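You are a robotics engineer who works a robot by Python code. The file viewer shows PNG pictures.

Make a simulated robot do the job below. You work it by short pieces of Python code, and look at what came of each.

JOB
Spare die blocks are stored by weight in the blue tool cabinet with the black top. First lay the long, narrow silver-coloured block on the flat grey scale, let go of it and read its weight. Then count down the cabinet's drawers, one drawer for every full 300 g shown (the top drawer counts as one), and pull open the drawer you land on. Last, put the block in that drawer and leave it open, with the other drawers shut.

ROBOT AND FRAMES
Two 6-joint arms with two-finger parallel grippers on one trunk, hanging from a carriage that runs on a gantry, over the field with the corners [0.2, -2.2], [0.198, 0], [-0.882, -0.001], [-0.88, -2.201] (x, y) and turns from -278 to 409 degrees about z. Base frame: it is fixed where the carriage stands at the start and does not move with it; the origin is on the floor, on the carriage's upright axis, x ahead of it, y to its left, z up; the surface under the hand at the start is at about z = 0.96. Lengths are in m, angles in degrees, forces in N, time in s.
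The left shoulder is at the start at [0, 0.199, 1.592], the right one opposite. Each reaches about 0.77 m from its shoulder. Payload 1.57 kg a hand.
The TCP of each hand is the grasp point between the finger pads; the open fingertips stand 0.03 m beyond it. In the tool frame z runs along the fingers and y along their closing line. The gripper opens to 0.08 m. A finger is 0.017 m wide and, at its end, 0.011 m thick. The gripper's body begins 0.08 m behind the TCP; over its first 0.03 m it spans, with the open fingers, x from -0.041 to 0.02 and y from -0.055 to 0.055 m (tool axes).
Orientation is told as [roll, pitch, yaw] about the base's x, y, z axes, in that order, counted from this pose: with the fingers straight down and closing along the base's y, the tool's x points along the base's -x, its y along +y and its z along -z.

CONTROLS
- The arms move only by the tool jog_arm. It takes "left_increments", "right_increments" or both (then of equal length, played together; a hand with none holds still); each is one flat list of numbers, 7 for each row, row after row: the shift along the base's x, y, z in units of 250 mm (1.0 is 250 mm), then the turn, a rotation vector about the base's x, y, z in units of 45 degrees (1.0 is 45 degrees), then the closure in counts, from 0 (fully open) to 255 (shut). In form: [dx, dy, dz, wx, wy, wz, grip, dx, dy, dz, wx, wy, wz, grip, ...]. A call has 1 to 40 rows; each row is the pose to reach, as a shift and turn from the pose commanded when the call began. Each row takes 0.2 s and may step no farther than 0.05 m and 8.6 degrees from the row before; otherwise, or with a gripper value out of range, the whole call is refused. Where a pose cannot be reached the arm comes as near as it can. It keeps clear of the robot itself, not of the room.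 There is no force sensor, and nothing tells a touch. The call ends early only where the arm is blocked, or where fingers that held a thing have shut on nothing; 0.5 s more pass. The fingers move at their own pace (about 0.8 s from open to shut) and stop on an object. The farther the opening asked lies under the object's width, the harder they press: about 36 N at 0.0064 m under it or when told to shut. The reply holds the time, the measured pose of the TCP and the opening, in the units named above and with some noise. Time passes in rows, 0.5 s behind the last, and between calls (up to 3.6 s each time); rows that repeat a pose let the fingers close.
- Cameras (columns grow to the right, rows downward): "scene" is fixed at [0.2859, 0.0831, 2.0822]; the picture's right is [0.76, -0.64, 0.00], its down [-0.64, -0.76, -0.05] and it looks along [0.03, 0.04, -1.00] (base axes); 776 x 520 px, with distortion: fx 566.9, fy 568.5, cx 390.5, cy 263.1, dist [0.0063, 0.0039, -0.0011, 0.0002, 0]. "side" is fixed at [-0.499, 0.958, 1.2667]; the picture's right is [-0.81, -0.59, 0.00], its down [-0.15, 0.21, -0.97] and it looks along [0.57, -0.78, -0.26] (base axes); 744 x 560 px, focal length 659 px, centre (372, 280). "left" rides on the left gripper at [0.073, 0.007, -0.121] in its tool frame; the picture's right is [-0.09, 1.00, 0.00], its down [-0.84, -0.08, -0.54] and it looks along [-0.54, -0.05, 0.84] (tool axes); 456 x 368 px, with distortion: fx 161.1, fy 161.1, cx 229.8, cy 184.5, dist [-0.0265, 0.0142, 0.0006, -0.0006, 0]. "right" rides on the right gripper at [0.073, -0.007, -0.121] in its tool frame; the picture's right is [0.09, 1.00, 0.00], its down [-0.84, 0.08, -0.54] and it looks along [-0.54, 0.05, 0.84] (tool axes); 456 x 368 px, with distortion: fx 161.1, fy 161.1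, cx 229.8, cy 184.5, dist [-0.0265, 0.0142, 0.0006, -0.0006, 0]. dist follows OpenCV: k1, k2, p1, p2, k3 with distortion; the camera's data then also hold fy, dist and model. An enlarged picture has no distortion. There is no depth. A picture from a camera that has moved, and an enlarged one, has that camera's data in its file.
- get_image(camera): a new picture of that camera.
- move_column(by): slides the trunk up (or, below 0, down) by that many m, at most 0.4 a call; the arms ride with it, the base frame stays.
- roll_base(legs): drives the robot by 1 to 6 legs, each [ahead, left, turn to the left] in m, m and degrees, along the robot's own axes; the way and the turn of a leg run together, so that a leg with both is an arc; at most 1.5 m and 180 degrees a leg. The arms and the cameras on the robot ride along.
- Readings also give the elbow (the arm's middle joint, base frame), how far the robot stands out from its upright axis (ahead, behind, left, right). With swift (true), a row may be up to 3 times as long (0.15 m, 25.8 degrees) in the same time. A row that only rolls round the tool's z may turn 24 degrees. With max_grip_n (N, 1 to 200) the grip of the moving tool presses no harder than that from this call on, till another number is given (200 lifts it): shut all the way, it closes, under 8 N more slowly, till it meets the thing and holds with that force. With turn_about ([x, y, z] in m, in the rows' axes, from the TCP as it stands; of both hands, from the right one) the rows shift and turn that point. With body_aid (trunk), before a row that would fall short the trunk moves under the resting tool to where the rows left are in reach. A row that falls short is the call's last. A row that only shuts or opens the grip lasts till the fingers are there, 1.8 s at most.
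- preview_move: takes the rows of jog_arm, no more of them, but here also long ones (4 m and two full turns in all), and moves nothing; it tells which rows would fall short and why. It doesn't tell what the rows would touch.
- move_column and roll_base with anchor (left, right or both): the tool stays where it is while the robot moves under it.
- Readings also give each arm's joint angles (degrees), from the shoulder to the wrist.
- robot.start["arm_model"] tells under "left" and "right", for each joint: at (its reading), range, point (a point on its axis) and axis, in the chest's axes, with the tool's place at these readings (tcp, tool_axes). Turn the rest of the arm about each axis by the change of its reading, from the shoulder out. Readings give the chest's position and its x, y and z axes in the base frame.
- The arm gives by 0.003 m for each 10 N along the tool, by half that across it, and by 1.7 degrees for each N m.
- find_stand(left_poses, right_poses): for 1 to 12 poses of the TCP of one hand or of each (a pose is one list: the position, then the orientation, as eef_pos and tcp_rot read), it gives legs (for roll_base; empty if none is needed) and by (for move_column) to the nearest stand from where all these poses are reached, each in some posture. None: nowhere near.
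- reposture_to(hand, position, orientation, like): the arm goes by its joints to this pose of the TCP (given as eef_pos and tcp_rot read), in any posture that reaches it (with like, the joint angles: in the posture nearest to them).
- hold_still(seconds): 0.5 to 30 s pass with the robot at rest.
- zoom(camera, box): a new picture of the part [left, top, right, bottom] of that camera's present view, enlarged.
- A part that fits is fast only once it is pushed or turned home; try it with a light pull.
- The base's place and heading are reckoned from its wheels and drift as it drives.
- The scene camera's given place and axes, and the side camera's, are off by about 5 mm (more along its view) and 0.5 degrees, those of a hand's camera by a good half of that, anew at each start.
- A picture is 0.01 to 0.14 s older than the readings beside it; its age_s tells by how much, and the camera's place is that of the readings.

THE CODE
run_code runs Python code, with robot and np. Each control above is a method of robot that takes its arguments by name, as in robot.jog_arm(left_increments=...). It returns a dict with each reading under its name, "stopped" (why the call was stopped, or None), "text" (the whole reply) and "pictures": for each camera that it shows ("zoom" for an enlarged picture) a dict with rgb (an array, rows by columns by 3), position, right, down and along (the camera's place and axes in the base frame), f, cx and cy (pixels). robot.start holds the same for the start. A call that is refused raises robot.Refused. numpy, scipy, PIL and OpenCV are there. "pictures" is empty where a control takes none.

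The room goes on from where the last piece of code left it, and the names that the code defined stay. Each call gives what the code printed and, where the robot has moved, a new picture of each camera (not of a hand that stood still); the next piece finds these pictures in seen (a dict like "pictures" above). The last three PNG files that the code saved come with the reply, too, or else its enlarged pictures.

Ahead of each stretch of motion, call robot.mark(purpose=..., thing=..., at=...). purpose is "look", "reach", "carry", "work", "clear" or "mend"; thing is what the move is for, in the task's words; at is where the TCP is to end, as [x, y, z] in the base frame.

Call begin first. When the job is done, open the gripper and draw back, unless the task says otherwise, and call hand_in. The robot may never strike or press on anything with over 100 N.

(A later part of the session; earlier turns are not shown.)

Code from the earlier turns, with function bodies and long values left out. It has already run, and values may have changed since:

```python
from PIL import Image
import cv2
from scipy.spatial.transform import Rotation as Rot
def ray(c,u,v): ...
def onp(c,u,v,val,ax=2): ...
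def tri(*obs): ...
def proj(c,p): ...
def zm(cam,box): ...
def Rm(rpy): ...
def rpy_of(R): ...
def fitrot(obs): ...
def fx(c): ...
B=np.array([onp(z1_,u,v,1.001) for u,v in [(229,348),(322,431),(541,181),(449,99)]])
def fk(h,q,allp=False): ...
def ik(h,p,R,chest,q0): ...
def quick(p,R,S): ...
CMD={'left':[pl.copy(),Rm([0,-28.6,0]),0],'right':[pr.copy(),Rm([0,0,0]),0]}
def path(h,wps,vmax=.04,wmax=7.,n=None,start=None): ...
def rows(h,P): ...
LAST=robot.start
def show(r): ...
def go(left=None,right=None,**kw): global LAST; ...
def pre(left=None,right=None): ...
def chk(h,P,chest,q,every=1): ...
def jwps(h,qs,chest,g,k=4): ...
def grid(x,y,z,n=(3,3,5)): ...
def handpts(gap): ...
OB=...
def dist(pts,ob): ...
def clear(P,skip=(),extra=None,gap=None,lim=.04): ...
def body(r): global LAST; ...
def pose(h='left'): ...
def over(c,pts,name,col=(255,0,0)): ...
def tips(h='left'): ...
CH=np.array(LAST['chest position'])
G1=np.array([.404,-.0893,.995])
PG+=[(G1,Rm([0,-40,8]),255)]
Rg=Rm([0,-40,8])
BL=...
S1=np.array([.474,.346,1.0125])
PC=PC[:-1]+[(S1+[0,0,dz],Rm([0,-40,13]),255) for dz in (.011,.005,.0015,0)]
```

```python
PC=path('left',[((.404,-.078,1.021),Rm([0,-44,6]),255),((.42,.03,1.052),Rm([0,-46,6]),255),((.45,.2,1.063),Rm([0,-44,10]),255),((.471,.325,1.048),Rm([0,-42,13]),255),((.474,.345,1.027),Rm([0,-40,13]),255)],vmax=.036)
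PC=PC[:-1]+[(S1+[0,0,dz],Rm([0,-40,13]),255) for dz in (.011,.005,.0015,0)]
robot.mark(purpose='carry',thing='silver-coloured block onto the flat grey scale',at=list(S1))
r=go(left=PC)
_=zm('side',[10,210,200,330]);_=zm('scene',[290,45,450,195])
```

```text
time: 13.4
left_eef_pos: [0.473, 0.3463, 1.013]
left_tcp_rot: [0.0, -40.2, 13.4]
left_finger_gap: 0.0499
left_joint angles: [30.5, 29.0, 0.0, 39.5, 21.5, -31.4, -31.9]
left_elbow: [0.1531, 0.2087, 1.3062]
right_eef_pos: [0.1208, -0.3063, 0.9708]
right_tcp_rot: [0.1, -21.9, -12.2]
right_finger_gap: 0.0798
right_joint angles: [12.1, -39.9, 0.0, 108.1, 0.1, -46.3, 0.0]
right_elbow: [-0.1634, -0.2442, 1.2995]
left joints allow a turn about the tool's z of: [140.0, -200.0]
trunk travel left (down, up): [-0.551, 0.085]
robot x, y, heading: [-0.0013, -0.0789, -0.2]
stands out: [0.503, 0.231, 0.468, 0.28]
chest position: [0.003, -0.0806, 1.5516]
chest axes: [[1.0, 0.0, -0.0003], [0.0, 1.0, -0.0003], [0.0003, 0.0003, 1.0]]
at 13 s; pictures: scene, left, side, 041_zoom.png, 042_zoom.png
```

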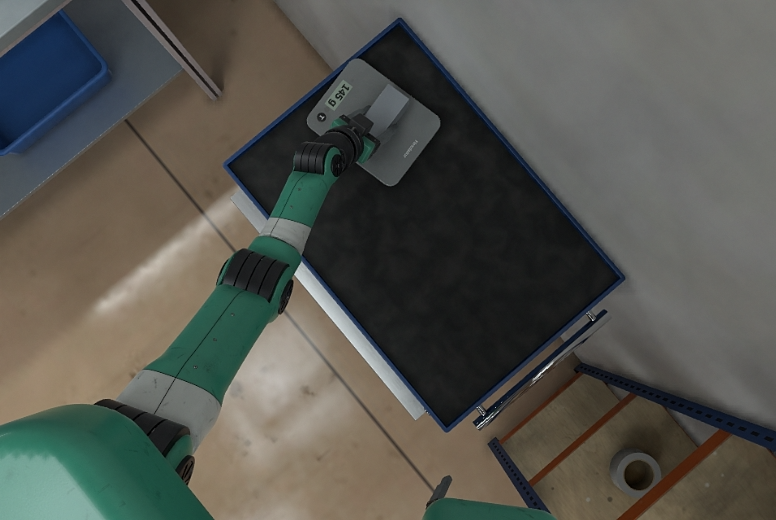

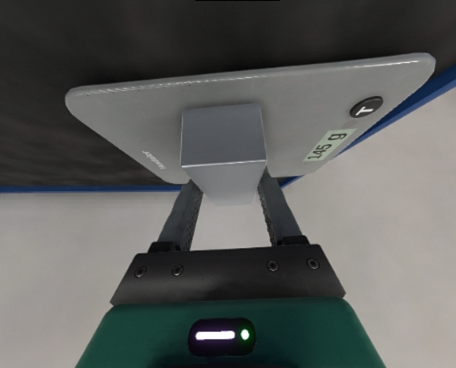

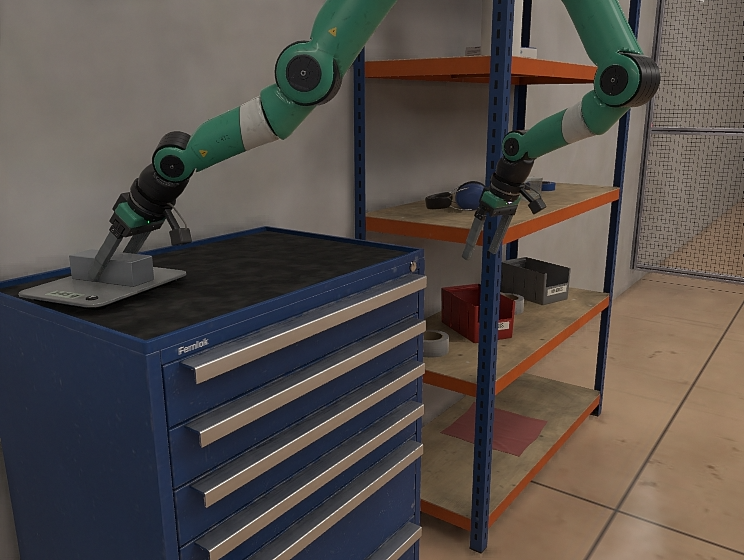

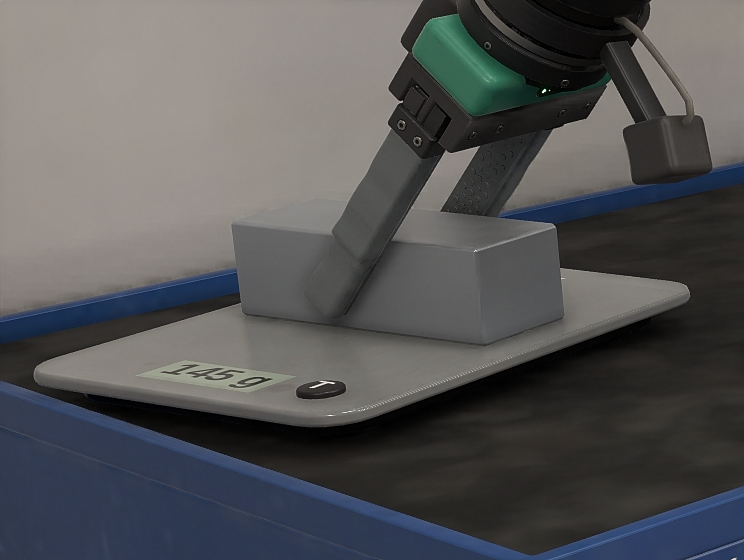

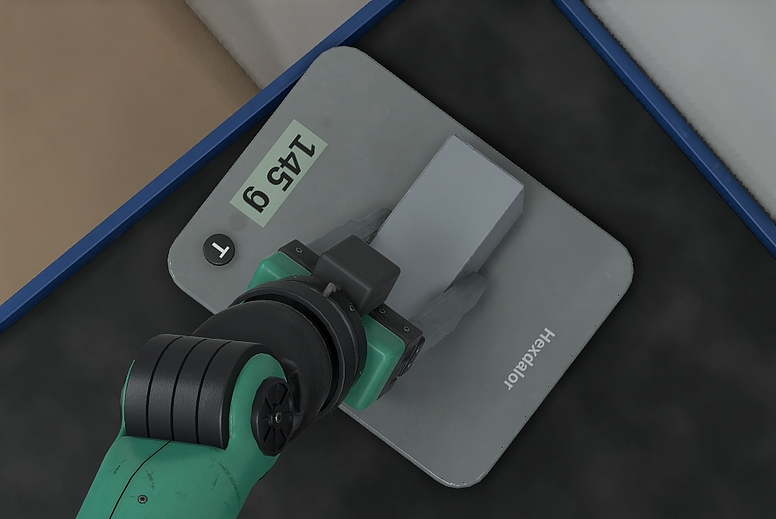

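```python
Rs1=Rm([0,-40,13])
P=[(S1-[0,0,.0008],Rs1,255),(S1-[0,0,.0008],Rs1,0)]
P+=path('left',[((.452,.341,1.045),Rm([0,-43,13]),0),((.41,.328,1.075),Rm([0,-48,14]),0)],start=P[-1],vmax=.03)
clear(P,skip=('block',))
robot.mark(purpose='clear',thing='silver-coloured block on the scale',at=[.41,.328,1.075])
r=go(left=P)
ZA=zm('scene',[290,45,450,195]);ZB=zm('side',[10,210,200,330])
```

```text
0 {'cab': 0.023, 'scale': 0.006}; 1 {'cab': 0.023, 'scale': 0.006}; 2 {'cab': 0.029, 'scale': 0.012}; 3 {'scale': 0.027}; 4 {}; 5 {}; 6 {}; 7 {}; 
time: 15.9
left_eef_pos: [0.4095, 0.3292, 1.0748]
left_tcp_rot: [-0.2, -47.9, 14.3]
left_finger_gap: 0.0801
left_joint angles: [34.7, 5.3, 0.0, 86.1, 20.9, -47.3, -28.5]
left_elbow: [0.0542, 0.155, 1.2515]
right_eef_pos: [0.1212, -0.306, 0.9707]
right_tcp_rot: [0.1, -21.9, -12.2]
right_finger_gap: 0.0798
right_joint angles: [12.0, -39.9, 0.0, 108.1, 0.1, -46.3, 0.0]
right_elbow: [-0.1634, -0.2442, 1.2995]
left joints allow a turn about the tool's z of: [140.0, -200.0]
trunk travel left (down, up): [-0.551, 0.085]
robot x, y, heading: [-0.0013, -0.0789, -0.2]
stands out: [0.445, 0.23, 0.466, 0.28]
chest position: [0.0032, -0.0804, 1.5516]
chest axes: [[1.0, 0.0, 0.0], [0.0, 1.0, 0.0], [0.0, 0.0, 1.0]]
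at 16 s; pictures: scene, left, side, 045_zoom.png, 046_zoom.png
```

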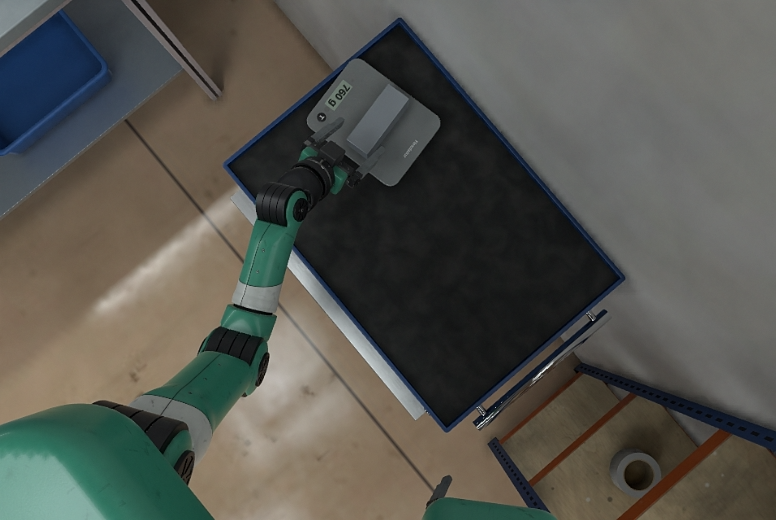

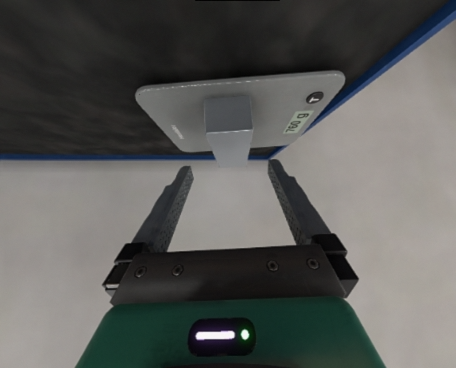

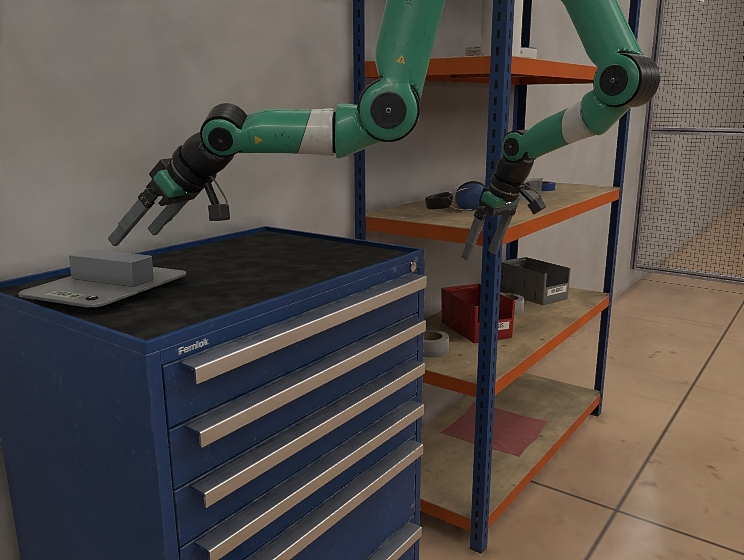

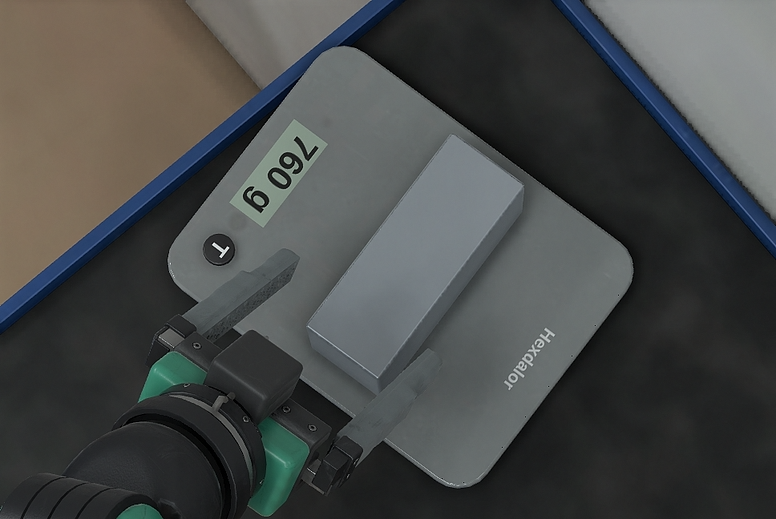

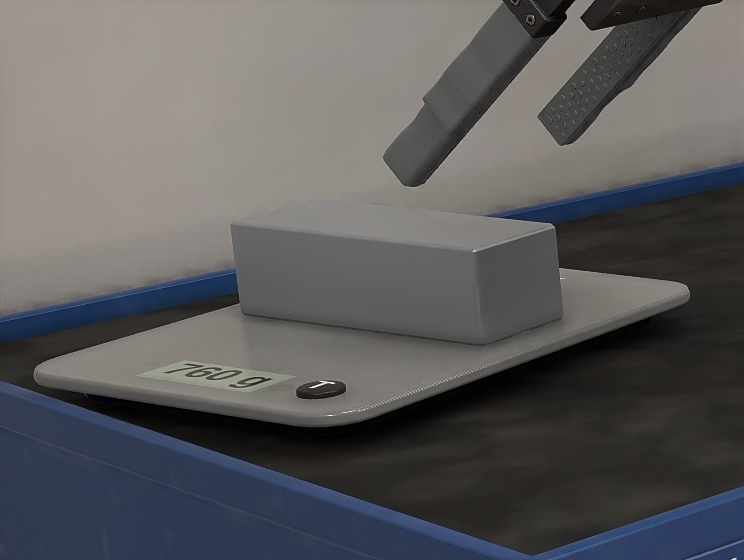

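```python
CH=np.array(LAST['chest position']);qn=np.array(LAST['left_joint angles'])
ZR=.8227;V=.402;YD=CH[1]+.1996
print(fk('left',[0,-55,0,100,0,45,-90])[1])
RD=np.round(fk('left',[0,-55,0,100,0,45,-90])[1]);print(RD,rpy_of(RD))
pD=np.array([.105,YD,CH[2]-V])
qD,e,m_=ik('left',pD,RD,CH,[0,-55,0,100,0,45,-90]);print(qD,e,m_)
W=jwps('left',[qn,qD],CH,0,k=10)
for w in W: print(w[0],rpy_of(w[1]).round(0))
OB['block']=((.483,.348,.997),(.067,.025,.02),13)
clear(W,lim=.08)
q=chk('left',[(np.array([x,YD,ZR]),RD,0) for x in np.arange(.158,-.14,-.03)],[CH[0],CH[1],ZR+V],qD)
PD=path('left',W,vmax=.045,wmax=8)
print(len(PD));pre(left=PD)
_=zm('scene',[305,65,385,125])
```

```text
[[-0.  0.  1.]
 [ 1. -0.  0.]
 [ 0.  1. -0.]]
[[-0.  0.  1.]
 [ 1. -0.  0.]
 [ 0.  1. -0.]] [ 90.   0. -90.]
[ -0.019 -56.995   0.     93.413   0.02   53.587 -90.011] 9.658679911783391e-15 9.00481226426131
[0.394 0.305 1.057] [ 12. -50.   1.]
[0.373 0.281 1.045] [ 26. -50. -14.]
[0.349 0.257 1.038] [ 39. -47. -29.]
[0.321 0.234 1.038] [ 51. -43. -42.]
[0.29  0.211 1.043] [ 61. -37. -53.]
[0.257 0.19  1.054] [ 68. -30. -63.]
[0.222 0.169 1.071] [ 75. -23. -71.]
[0.184 0.15  1.092] [ 80. -15. -78.]
[0.145 0.133 1.119] [ 85.  -8. -84.]
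[0.105 0.119 1.15 ] [ 90.   0. -90.]
0 {'cab': 0.064, 'block': 0.022, 'scale': 0.047}; 1 {'cab': 0.046, 'rimF': 0.059, 'block': 0.034, 'scale': 0.037}; 2 {'cab': 0.034, 'rimF': 0.041, 'block': 0.056, 'scale': 0.054}; 3 {'cab': 0.029, 'rimF': 0.041, 'rail1': 0.079}; 4 {'cab': 0.031, 'rimF': 0.047}; 5 {'cab': 0.04, 'rimF': 0.046}; 6 {'cab': 0.055, 'rimF': 0.047}; 7 {'cab': 0.077, 'rimF': 0.066}; 8 {}; 9 {}; 
0 [0.158 0.119 0.823] [ 90.   0. -90.] [ -0. -51.   0.  98.   0.  44. -90.] 0.0 14.5
1 [0.128 0.119 0.823] [ 90.   0. -90.] [ -0. -55.   0.  95.   0.  49. -90.] 0.0 11.2
2 [0.098 0.119 0.823] [ 90.   0. -90.] [ -0. -58.   0.  93.   0.  55. -90.] 0.0 8.4
3 [0.068 0.119 0.823] [ 90.   0. -90.] [ -0. -60.   0.  89.   0.  61. -90.] 0.0 6.0
4 [0.038 0.119 0.823] [ 90.   0. -90.] [ -0. -62.   0.  85.   0.  67. -90.] 0.0 4.2
5 [0.008 0.119 0.823] [ 90.   0. -90.] [ -0. -63.   0.  80.   0.  74. -90.] 0.0 3.0
6 [-0.022  0.119  0.823] [ 90.   0. -90.] [ -0. -64.   0.  73.   0.  80. -90.] 0.0 2.4
7 [-0.052  0.119  0.823] [ 90.   0. -90.] [ -0. -63.   0.  65.   0.  88. -90.] 0.0 2.7
8 [-0.082  0.119  0.823] [ 90.   0. -90.] [ -0. -62.   0.  56.   0.  96. -90.] 0.0 4.1
9 [-0.112  0.119  0.823] [ 90.   0. -90.] [ -0. -59.   0.  42.   0. 107. -90.] 0.0 7.4
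15
every row is in reach
at 16 s; pictures: scene, side, 049_zoom.png
```

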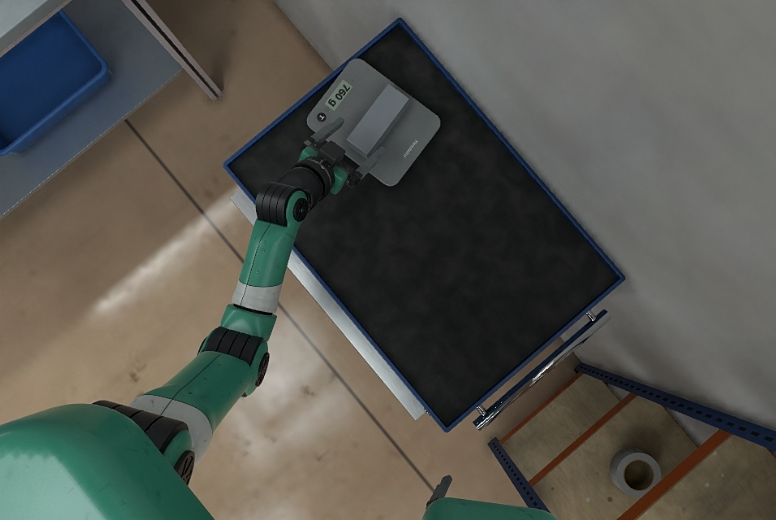

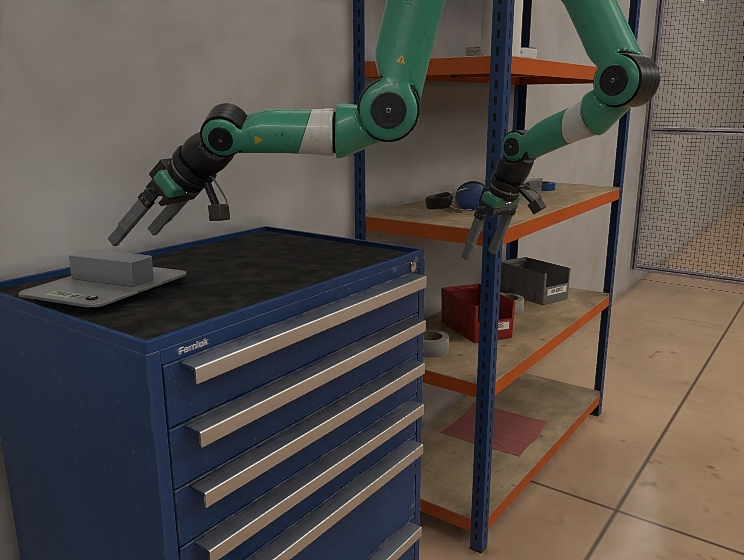

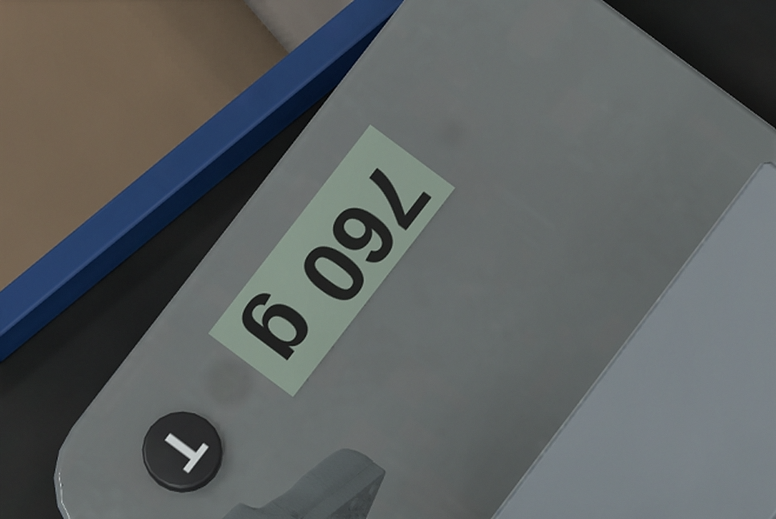

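```python
robot.mark(purpose='reach',thing='handle of the second drawer',at=[.157,YD,ZR])
r=robot.reposture_to(hand='left',position=[float(x) for x in pD],orientation=[90.,0.,-90.],like=[float(x) for x in qD])
LAST=r;show(r);CMD['left']=[pD.copy(),RD.copy(),0]
```

```text
time: 18.6
left_eef_pos: [0.1046, 0.1187, 1.1494]
left_tcp_rot: [89.9, -0.2, -89.9]
left_finger_gap: 0.0801
left_joint angles: [0.5, -57.1, 0.0, 93.6, -0.5, 53.3, -89.5]
left_elbow: [-0.2334, 0.1174, 1.357]
right_eef_pos: [0.1213, -0.3059, 0.9708]
right_tcp_rot: [0.1, -21.9, -12.2]
right_finger_gap: 0.0798
right_joint angles: [12.1, -39.9, 0.0, 108.2, 0.1, -46.4, -0.1]
right_elbow: [-0.1634, -0.2442, 1.2995]
trunk travel left (down, up): [-0.551, 0.085]
robot x, y, heading: [-0.0013, -0.0789, -0.2]
stands out: [0.286, 0.299, 0.296, 0.28]
chest position: [0.0032, -0.0804, 1.5513]
chest axes: [[1.0, 0.0, 0.0], [0.0, 1.0, 0.0], [0.0, 0.0, 1.0]]
at 19 s; pictures: scene, left, side
```

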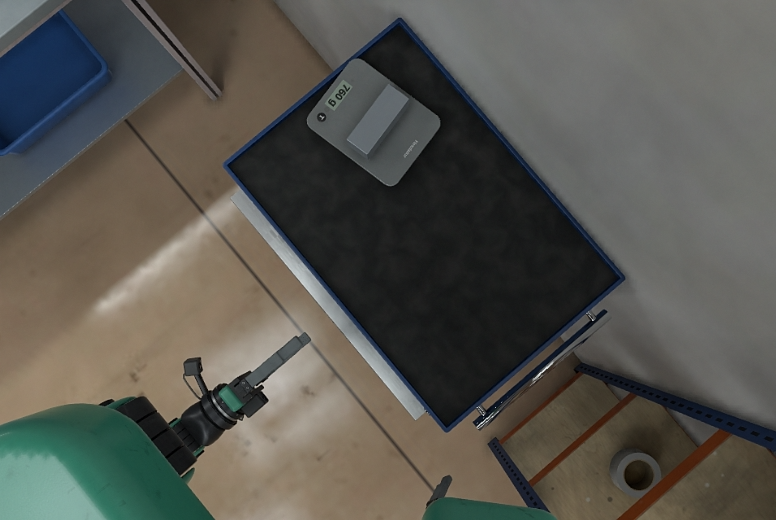

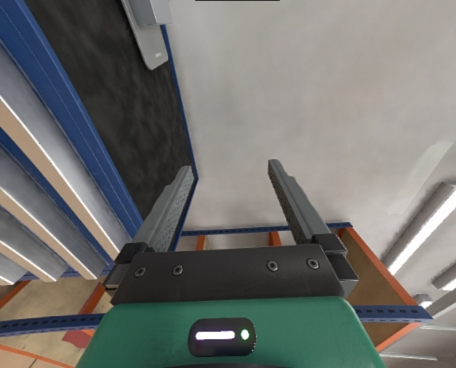

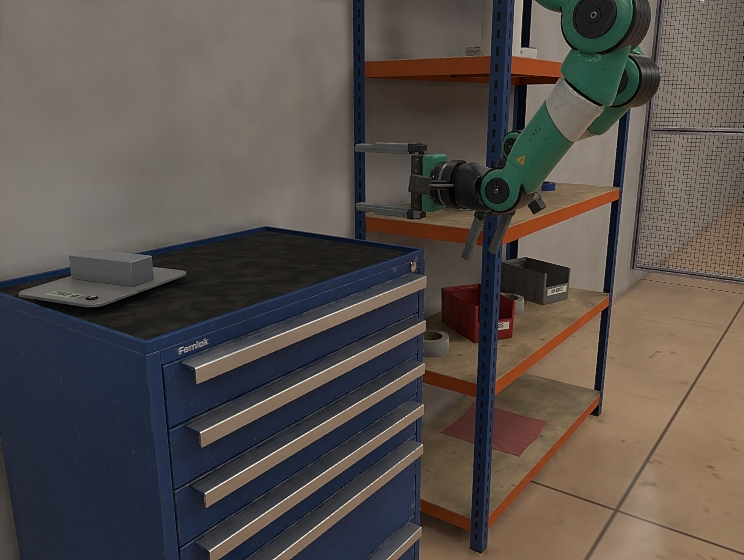

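```python
robot.mark(purpose='reach',thing='handle of the second drawer',at=[.157,YD,ZR])
body(robot.move_column(by=float(ZR-pD[2])))
rl=[np.array([.162,y,z]) for y in (.08,.12,.16,.2) for z in (.8344,.811)]+[np.array([.195,y,.8344]) for y in (.08,.12,.16,.2)]
ZS=fx(zm('side',[290,310,450,430]));over(ZS,tips()+rl,'a.png')
ZL=zm('left',[130,50,330,210]);over(ZL,tips()+rl,'b.png')
over(fx(zm('scene',[260,280,380,370])),tips(),'c.png')
```

```text
time: 23.1
left_eef_pos: [0.1044, 0.1187, 0.8213]
left_tcp_rot: [90.0, -0.3, -89.9]
left_finger_gap: 0.0801
left_joint angles: [0.3, -57.0, 0.0, 93.5, -0.2, 53.5, -89.6]
left_elbow: [-0.2332, 0.1179, 1.0342]
right_eef_pos: [0.1202, -0.3049, 0.6434]
right_tcp_rot: [0.1, -21.9, -12.2]
right_finger_gap: 0.0798
right_joint angles: [12.0, -40.0, 0.0, 108.2, 0.1, -46.4, 0.0]
right_elbow: [-0.1629, -0.244, 0.9725]
trunk travel left (down, up): [-0.224, 0.412]
robot x, y, heading: [-0.0013, -0.0789, -0.2]
stands out: [0.286, 0.299, 0.296, 0.28]
chest position: [0.0034, -0.0806, 1.2259]
chest axes: [[1.0, 0.0, 0.0], [0.0, 1.0, 0.0], [0.0, 0.0, 1.0]]
[0.105 0.119 0.824] [ 90.   0. -90.]
at 23 s; pictures: scene, right, left, side, a.png, b.png, c.png
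```

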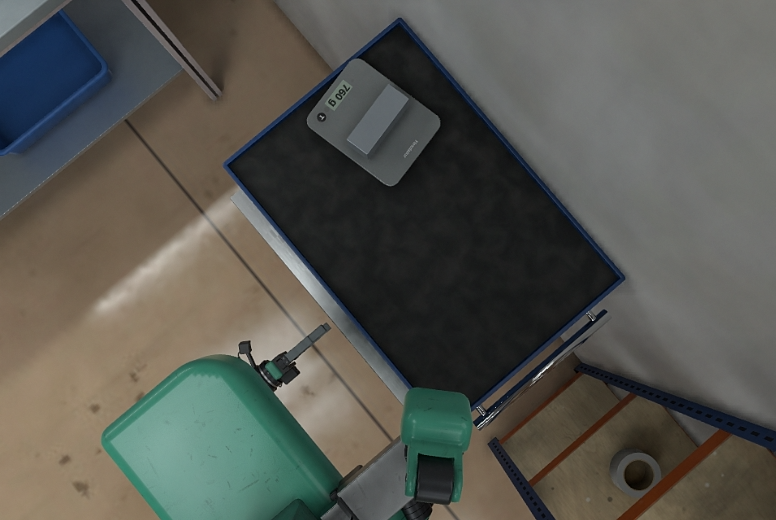

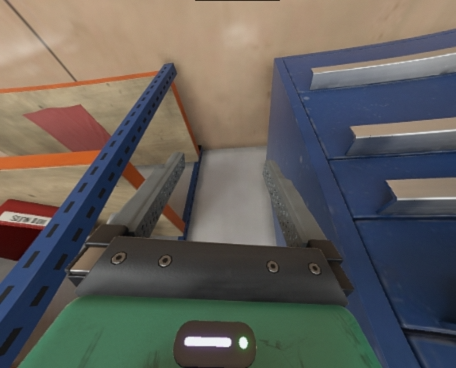

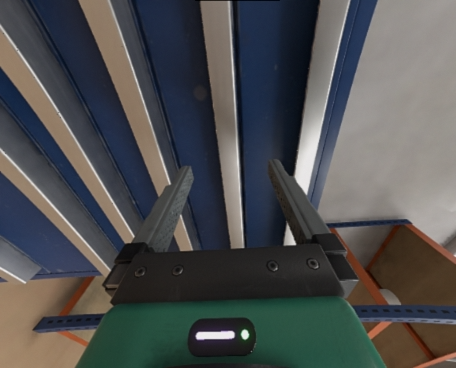

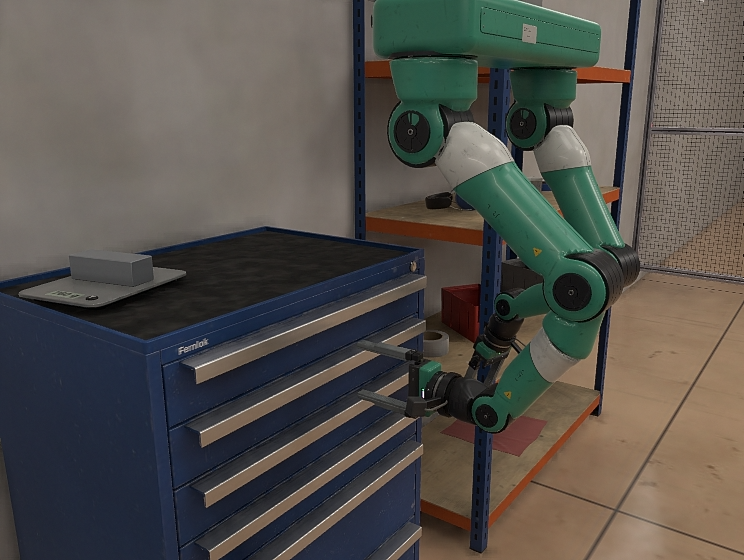

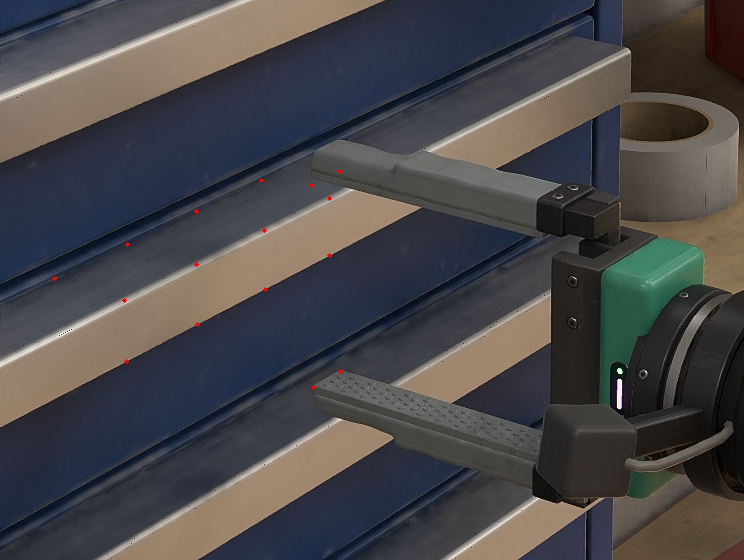

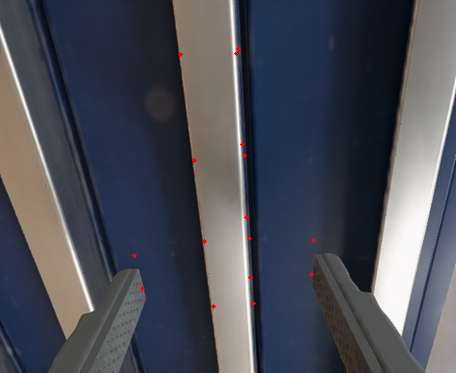

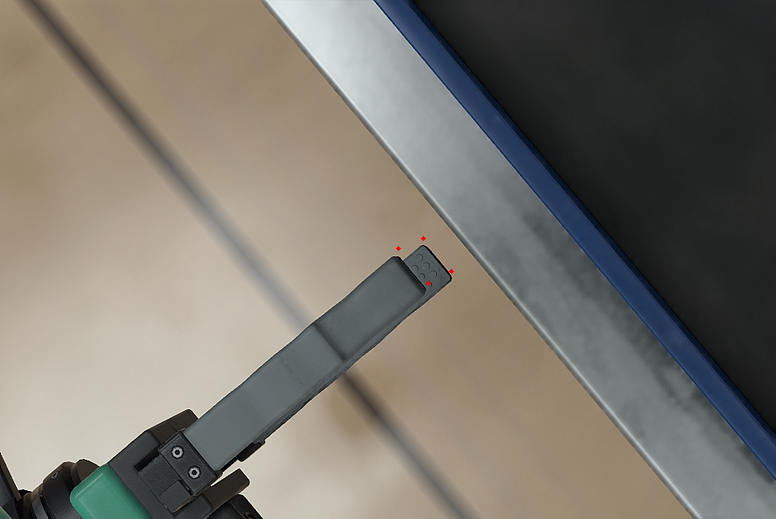

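```python
CMD['left']=[np.array([.105,YD,.8225]),RD.copy(),0]
pH=np.array([.158,YD,.8225])
P=path('left',[(pH,RD,95)],vmax=.02)+[(pH,RD,255)]
robot.mark(purpose='reach',thing='handle of the second drawer',at=list(pH))
r=go(left=P)
_=zm('side',[290,310,450,430])
```

```text
time: 25.6
left_eef_pos: [0.1586, 0.1194, 0.822]
left_tcp_rot: [90.1, 0.1, -89.8]
left_finger_gap: 0.0238
left_joint angles: [0.4, -51.4, 0.0, 97.4, -0.5, 44.1, -89.7]
left_elbow: [-0.2125, 0.1173, 1.012]
right_eef_pos: [0.1203, -0.305, 0.6429]
right_tcp_rot: [0.1, -21.9, -12.2]
right_finger_gap: 0.0798
right_joint angles: [12.1, -40.0, 0.0, 108.1, 0.1, -46.3, -0.1]
right_elbow: [-0.1643, -0.2435, 0.9668]
left joints allow a turn about the tool's z of: [80.0, -260.0]
trunk travel left (down, up): [-0.224, 0.412]
robot x, y, heading: [-0.0013, -0.0789, -0.2]
stands out: [0.286, 0.279, 0.297, 0.28]
chest position: [0.0033, -0.0806, 1.2258]
chest axes: [[1.0, 0.0, 0.0], [0.0, 1.0, 0.0], [0.0, 0.0, 1.0]]
at 26 s; pictures: scene, left, side, 059_zoom.png
```

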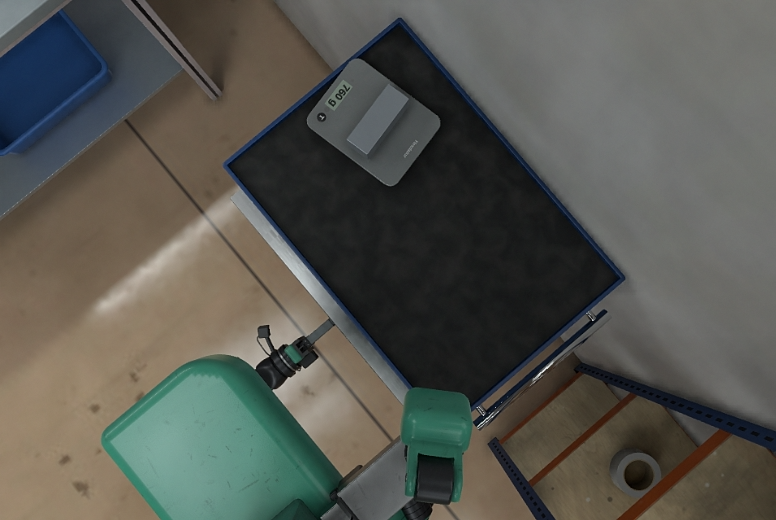

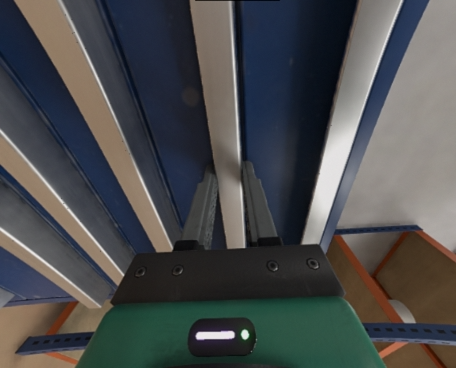

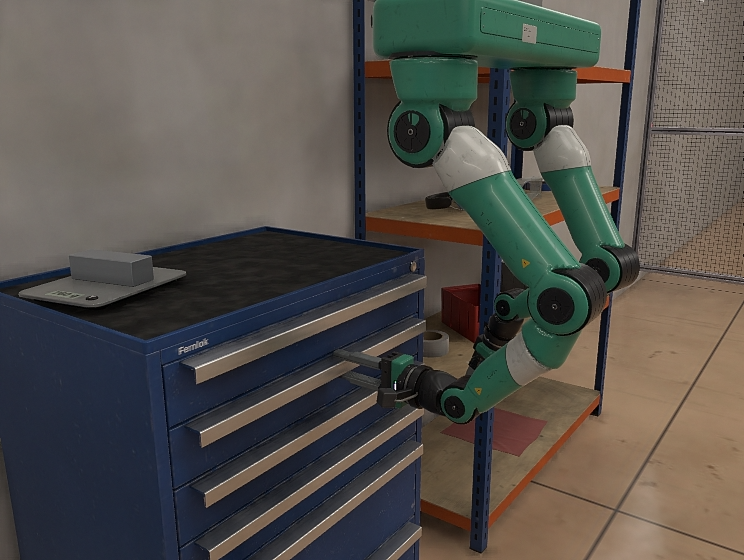

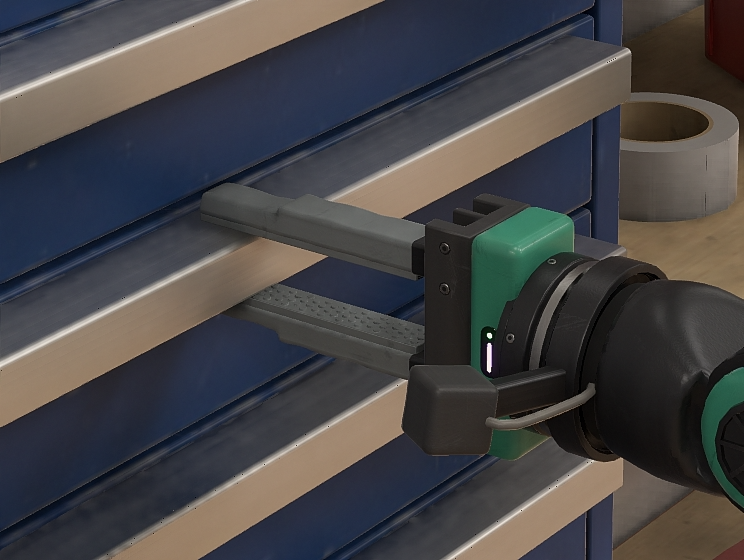

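```python
def mj(n):
    t=np.arange(1,n+1)/n;return (1-np.cos(np.pi*t))/2
P=[(pH-[.22*s,0,0],RD,255) for s in mj(15)]
t=robot.preview_move(left_increments=rows('left',P))['text'];print(t)
if 'every row' in t:
    robot.mark(purpose='work',thing='pull open the second drawer',at=list(P[-1][0]))
    r=go(left=P)
```

```text
every row is in reach
time: 29.0
left_eef_pos: [-0.058, 0.1186, 0.8222]
left_tcp_rot: [90.6, 0.0, -89.9]
left_finger_gap: 0.0238
left_joint angles: [0.1, -62.5, 0.0, 62.0, 0.0, 91.1, -90.0]
left_elbow: [-0.2472, 0.1196, 1.0564]
right_eef_pos: [0.1226, -0.3055, 0.6434]
right_tcp_rot: [0.1, -22.0, -12.2]
right_finger_gap: 0.0798
right_joint angles: [12.1, -39.9, 0.0, 108.1, 0.1, -46.3, -0.1]
right_elbow: [-0.1643, -0.2435, 0.9668]
left joints allow a turn about the tool's z of: [80.0, -260.0]
trunk travel left (down, up): [-0.224, 0.412]
robot x, y, heading: [-0.0013, -0.0789, -0.2]
stands out: [0.287, 0.335, 0.296, 0.28]
chest position: [0.0039, -0.0811, 1.2251]
chest axes: [[1.0, 0.0, 0.0008], [0.0, 1.0, -0.0002], [-0.0008, 0.0002, 1.0]]
at 29 s; pictures: scene, left, side
```

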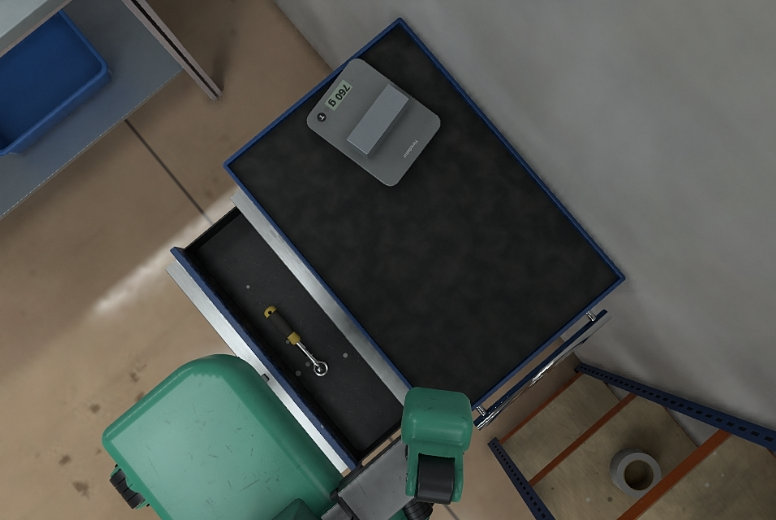

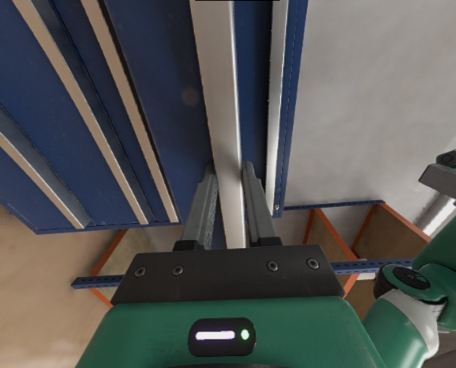

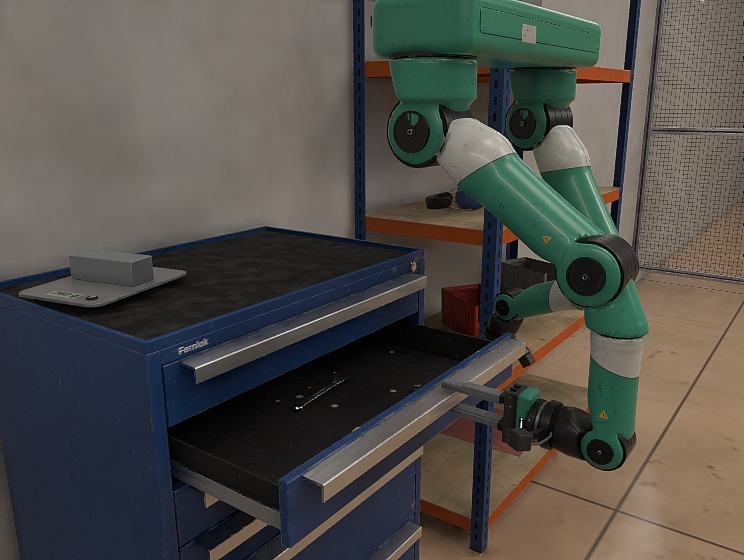

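```python
D1=fx(zm('scene',[155,190,365,400]));D2=fx(zm('side',[150,340,430,560]));D3=fx(zm('side',[150,410,350,560]))
```

```text
at 29 s; pictures: 064_zoom.png, 065_zoom.png, 066_zoom.png
```

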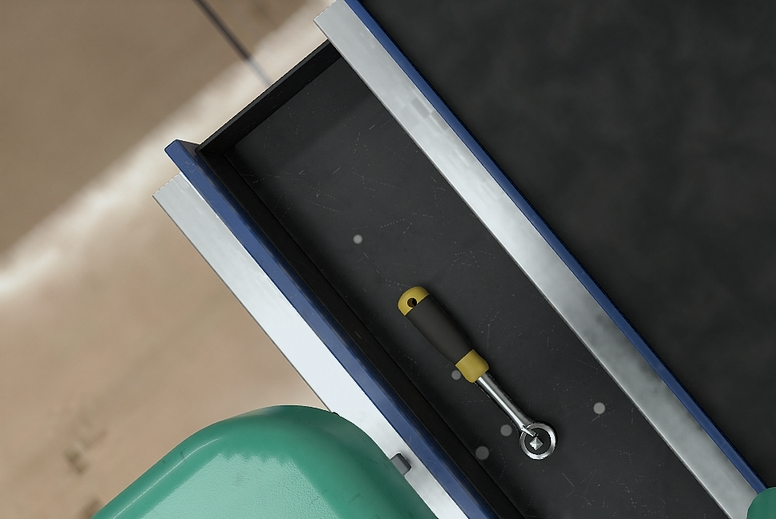

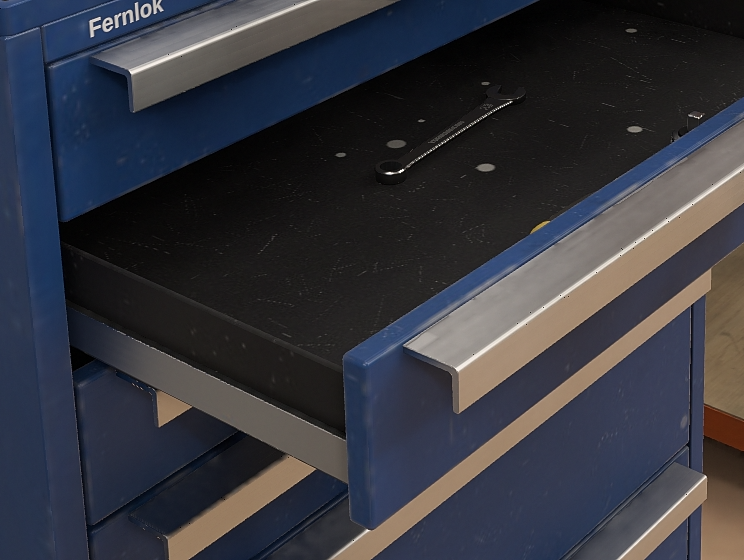

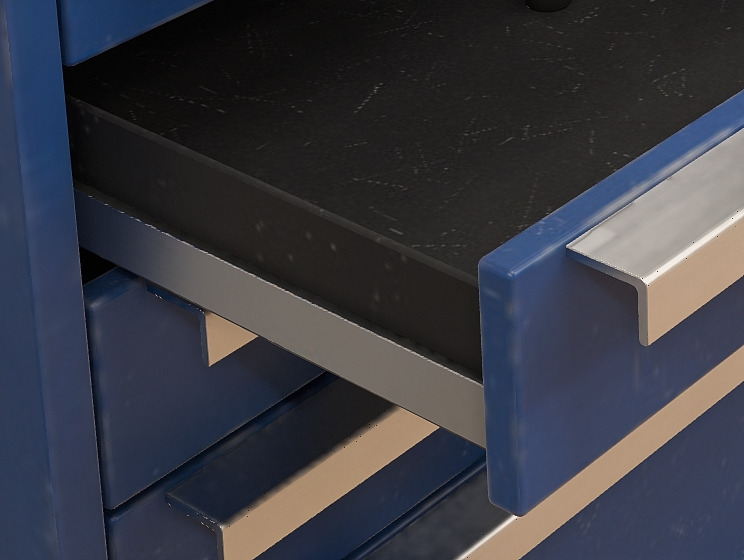

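```python
np.set_printoptions(precision=4)
print('spot',tri((D1,599,408),(D2,634,129)))
print('rail corner',tri((D1,152,196),(D3,641,281)))
print('front outer top',tri((D1,165,149),(D3,512,272)),'inner top',tri((D1,178,139),(D3,479,260)))
print('side top',tri((D1,195,149),(D3,479,287)))
zf=.765
print('floor corner',onp(D1,222,152,zf),onp(D1,343,55,zf),onp(D1,525,519,zf),'wall top',onp(D1,200,152,.82),onp(D1,333,45,.82))
print('ratchet',[onp(D1,u,v,zf+.012) for u,v in [(404,290),(398,305),(422,287),(555,455)]])
print('wrench',[onp(D2,u,v,zf+.005) for u,v in [(378,176),(404,175),(522,90)]])
print('spots',onp(D1,358,239,zf))
BS=np.array([onp(fx(ZA),u,v,1.0175) for u,v in [(306,326),(378,379),(524,186),(453,133)]]);print(BS,BS.mean(0),np.degrees(np.arctan2(*(BS[3]-BS[0]+BS[2]-BS[1])[[1,0]])))
```

```text
spot (array([0.117 , 0.0405, 0.7583]), [0.0014, 0.0014])
rail corner (array([-0.0559,  0.442 ,  0.8353]), [0.0017, 0.0017])
front outer top (array([-0.0213,  0.4655,  0.8375]), [0.0003, 0.0003]) inner top (array([-0.0071,  0.4654,  0.8365]), [0.0004, 0.0004])
side top (array([-0.0023,  0.456 ,  0.8203]), [0.004, 0.004])
floor corner [-0.0004  0.4509  0.765 ] [0.1444 0.4485 0.765 ] [-0.0011  0.0059  0.765 ] wall top [-0.0035  0.4483  0.82  ] [0.1492 0.4461 0.82  ]
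ratchet [array([0.05  , 0.2398, 0.777 ]), array([0.037 , 0.2327, 0.777 ]), array([0.0645, 0.2312, 0.777 ]), array([0.0598, 0.0335, 0.777 ])]
wrench [array([0.1986, 0.2218, 0.77  ]), array([0.1858, 0.2107, 0.77  ]), array([0.2085, 0.0553, 0.77  ])]
spots [0.0453 0.3056 0.765 ]
[[0.4117 0.358  1.0175]
 [0.4229 0.3103 1.0175]
 [0.553  0.3406 1.0175]
 [0.5423 0.3883 1.0175]] [0.4825 0.3493 1.0175] 13.095811294432478
at 29 s; pictures: none, as the robot has not moved
```

```python
p0=CMD['left'][0].copy()
P=[(p0-[.042*s,0,0],RD,255) for s in mj(6)]
t=robot.preview_move(left_increments=rows('left',P))['text'];print(t)
if 'every row' in t:
    robot.mark(purpose='work',thing='pull open the second drawer',at=list(P[-1][0]))
    r=go(left=P,max_grip_n=20)
D4=fx(zm('side',[250,350,560,560]));D5=fx(zm('scene',[145,190,355,400]))
```

```text
every row is in reach
time: 30.6
left_eef_pos: [-0.102, 0.1184, 0.8227]
left_tcp_rot: [90.3, -0.1, -90.0]
left_finger_gap: 0.0239
left_joint angles: [0.0, -59.7, 0.0, 46.5, 0.1, 103.4, -90.0]
left_elbow: [-0.2438, 0.1185, 1.043]
right_eef_pos: [0.1225, -0.3058, 0.6434]
right_tcp_rot: [0.1, -22.0, -12.2]
right_finger_gap: 0.0798
right_joint angles: [12.1, -39.9, 0.0, 108.1, 0.1, -46.3, -0.1]
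right_elbow: [-0.1643, -0.2435, 0.9668]
left joints allow a turn about the tool's z of: [80.0, -260.0]
trunk travel left (down, up): [-0.224, 0.412]
robot x, y, heading: [-0.0013, -0.0789, -0.2]
stands out: [0.287, 0.368, 0.296, 0.28]
chest position: [0.0038, -0.0812, 1.2251]
chest axes: [[1.0, 0.0, 0.0007], [0.0, 1.0, -0.0003], [-0.0007, 0.0003, 1.0]]
at 31 s; pictures: scene, left, side, 069_zoom.png, 070_zoom.png
```

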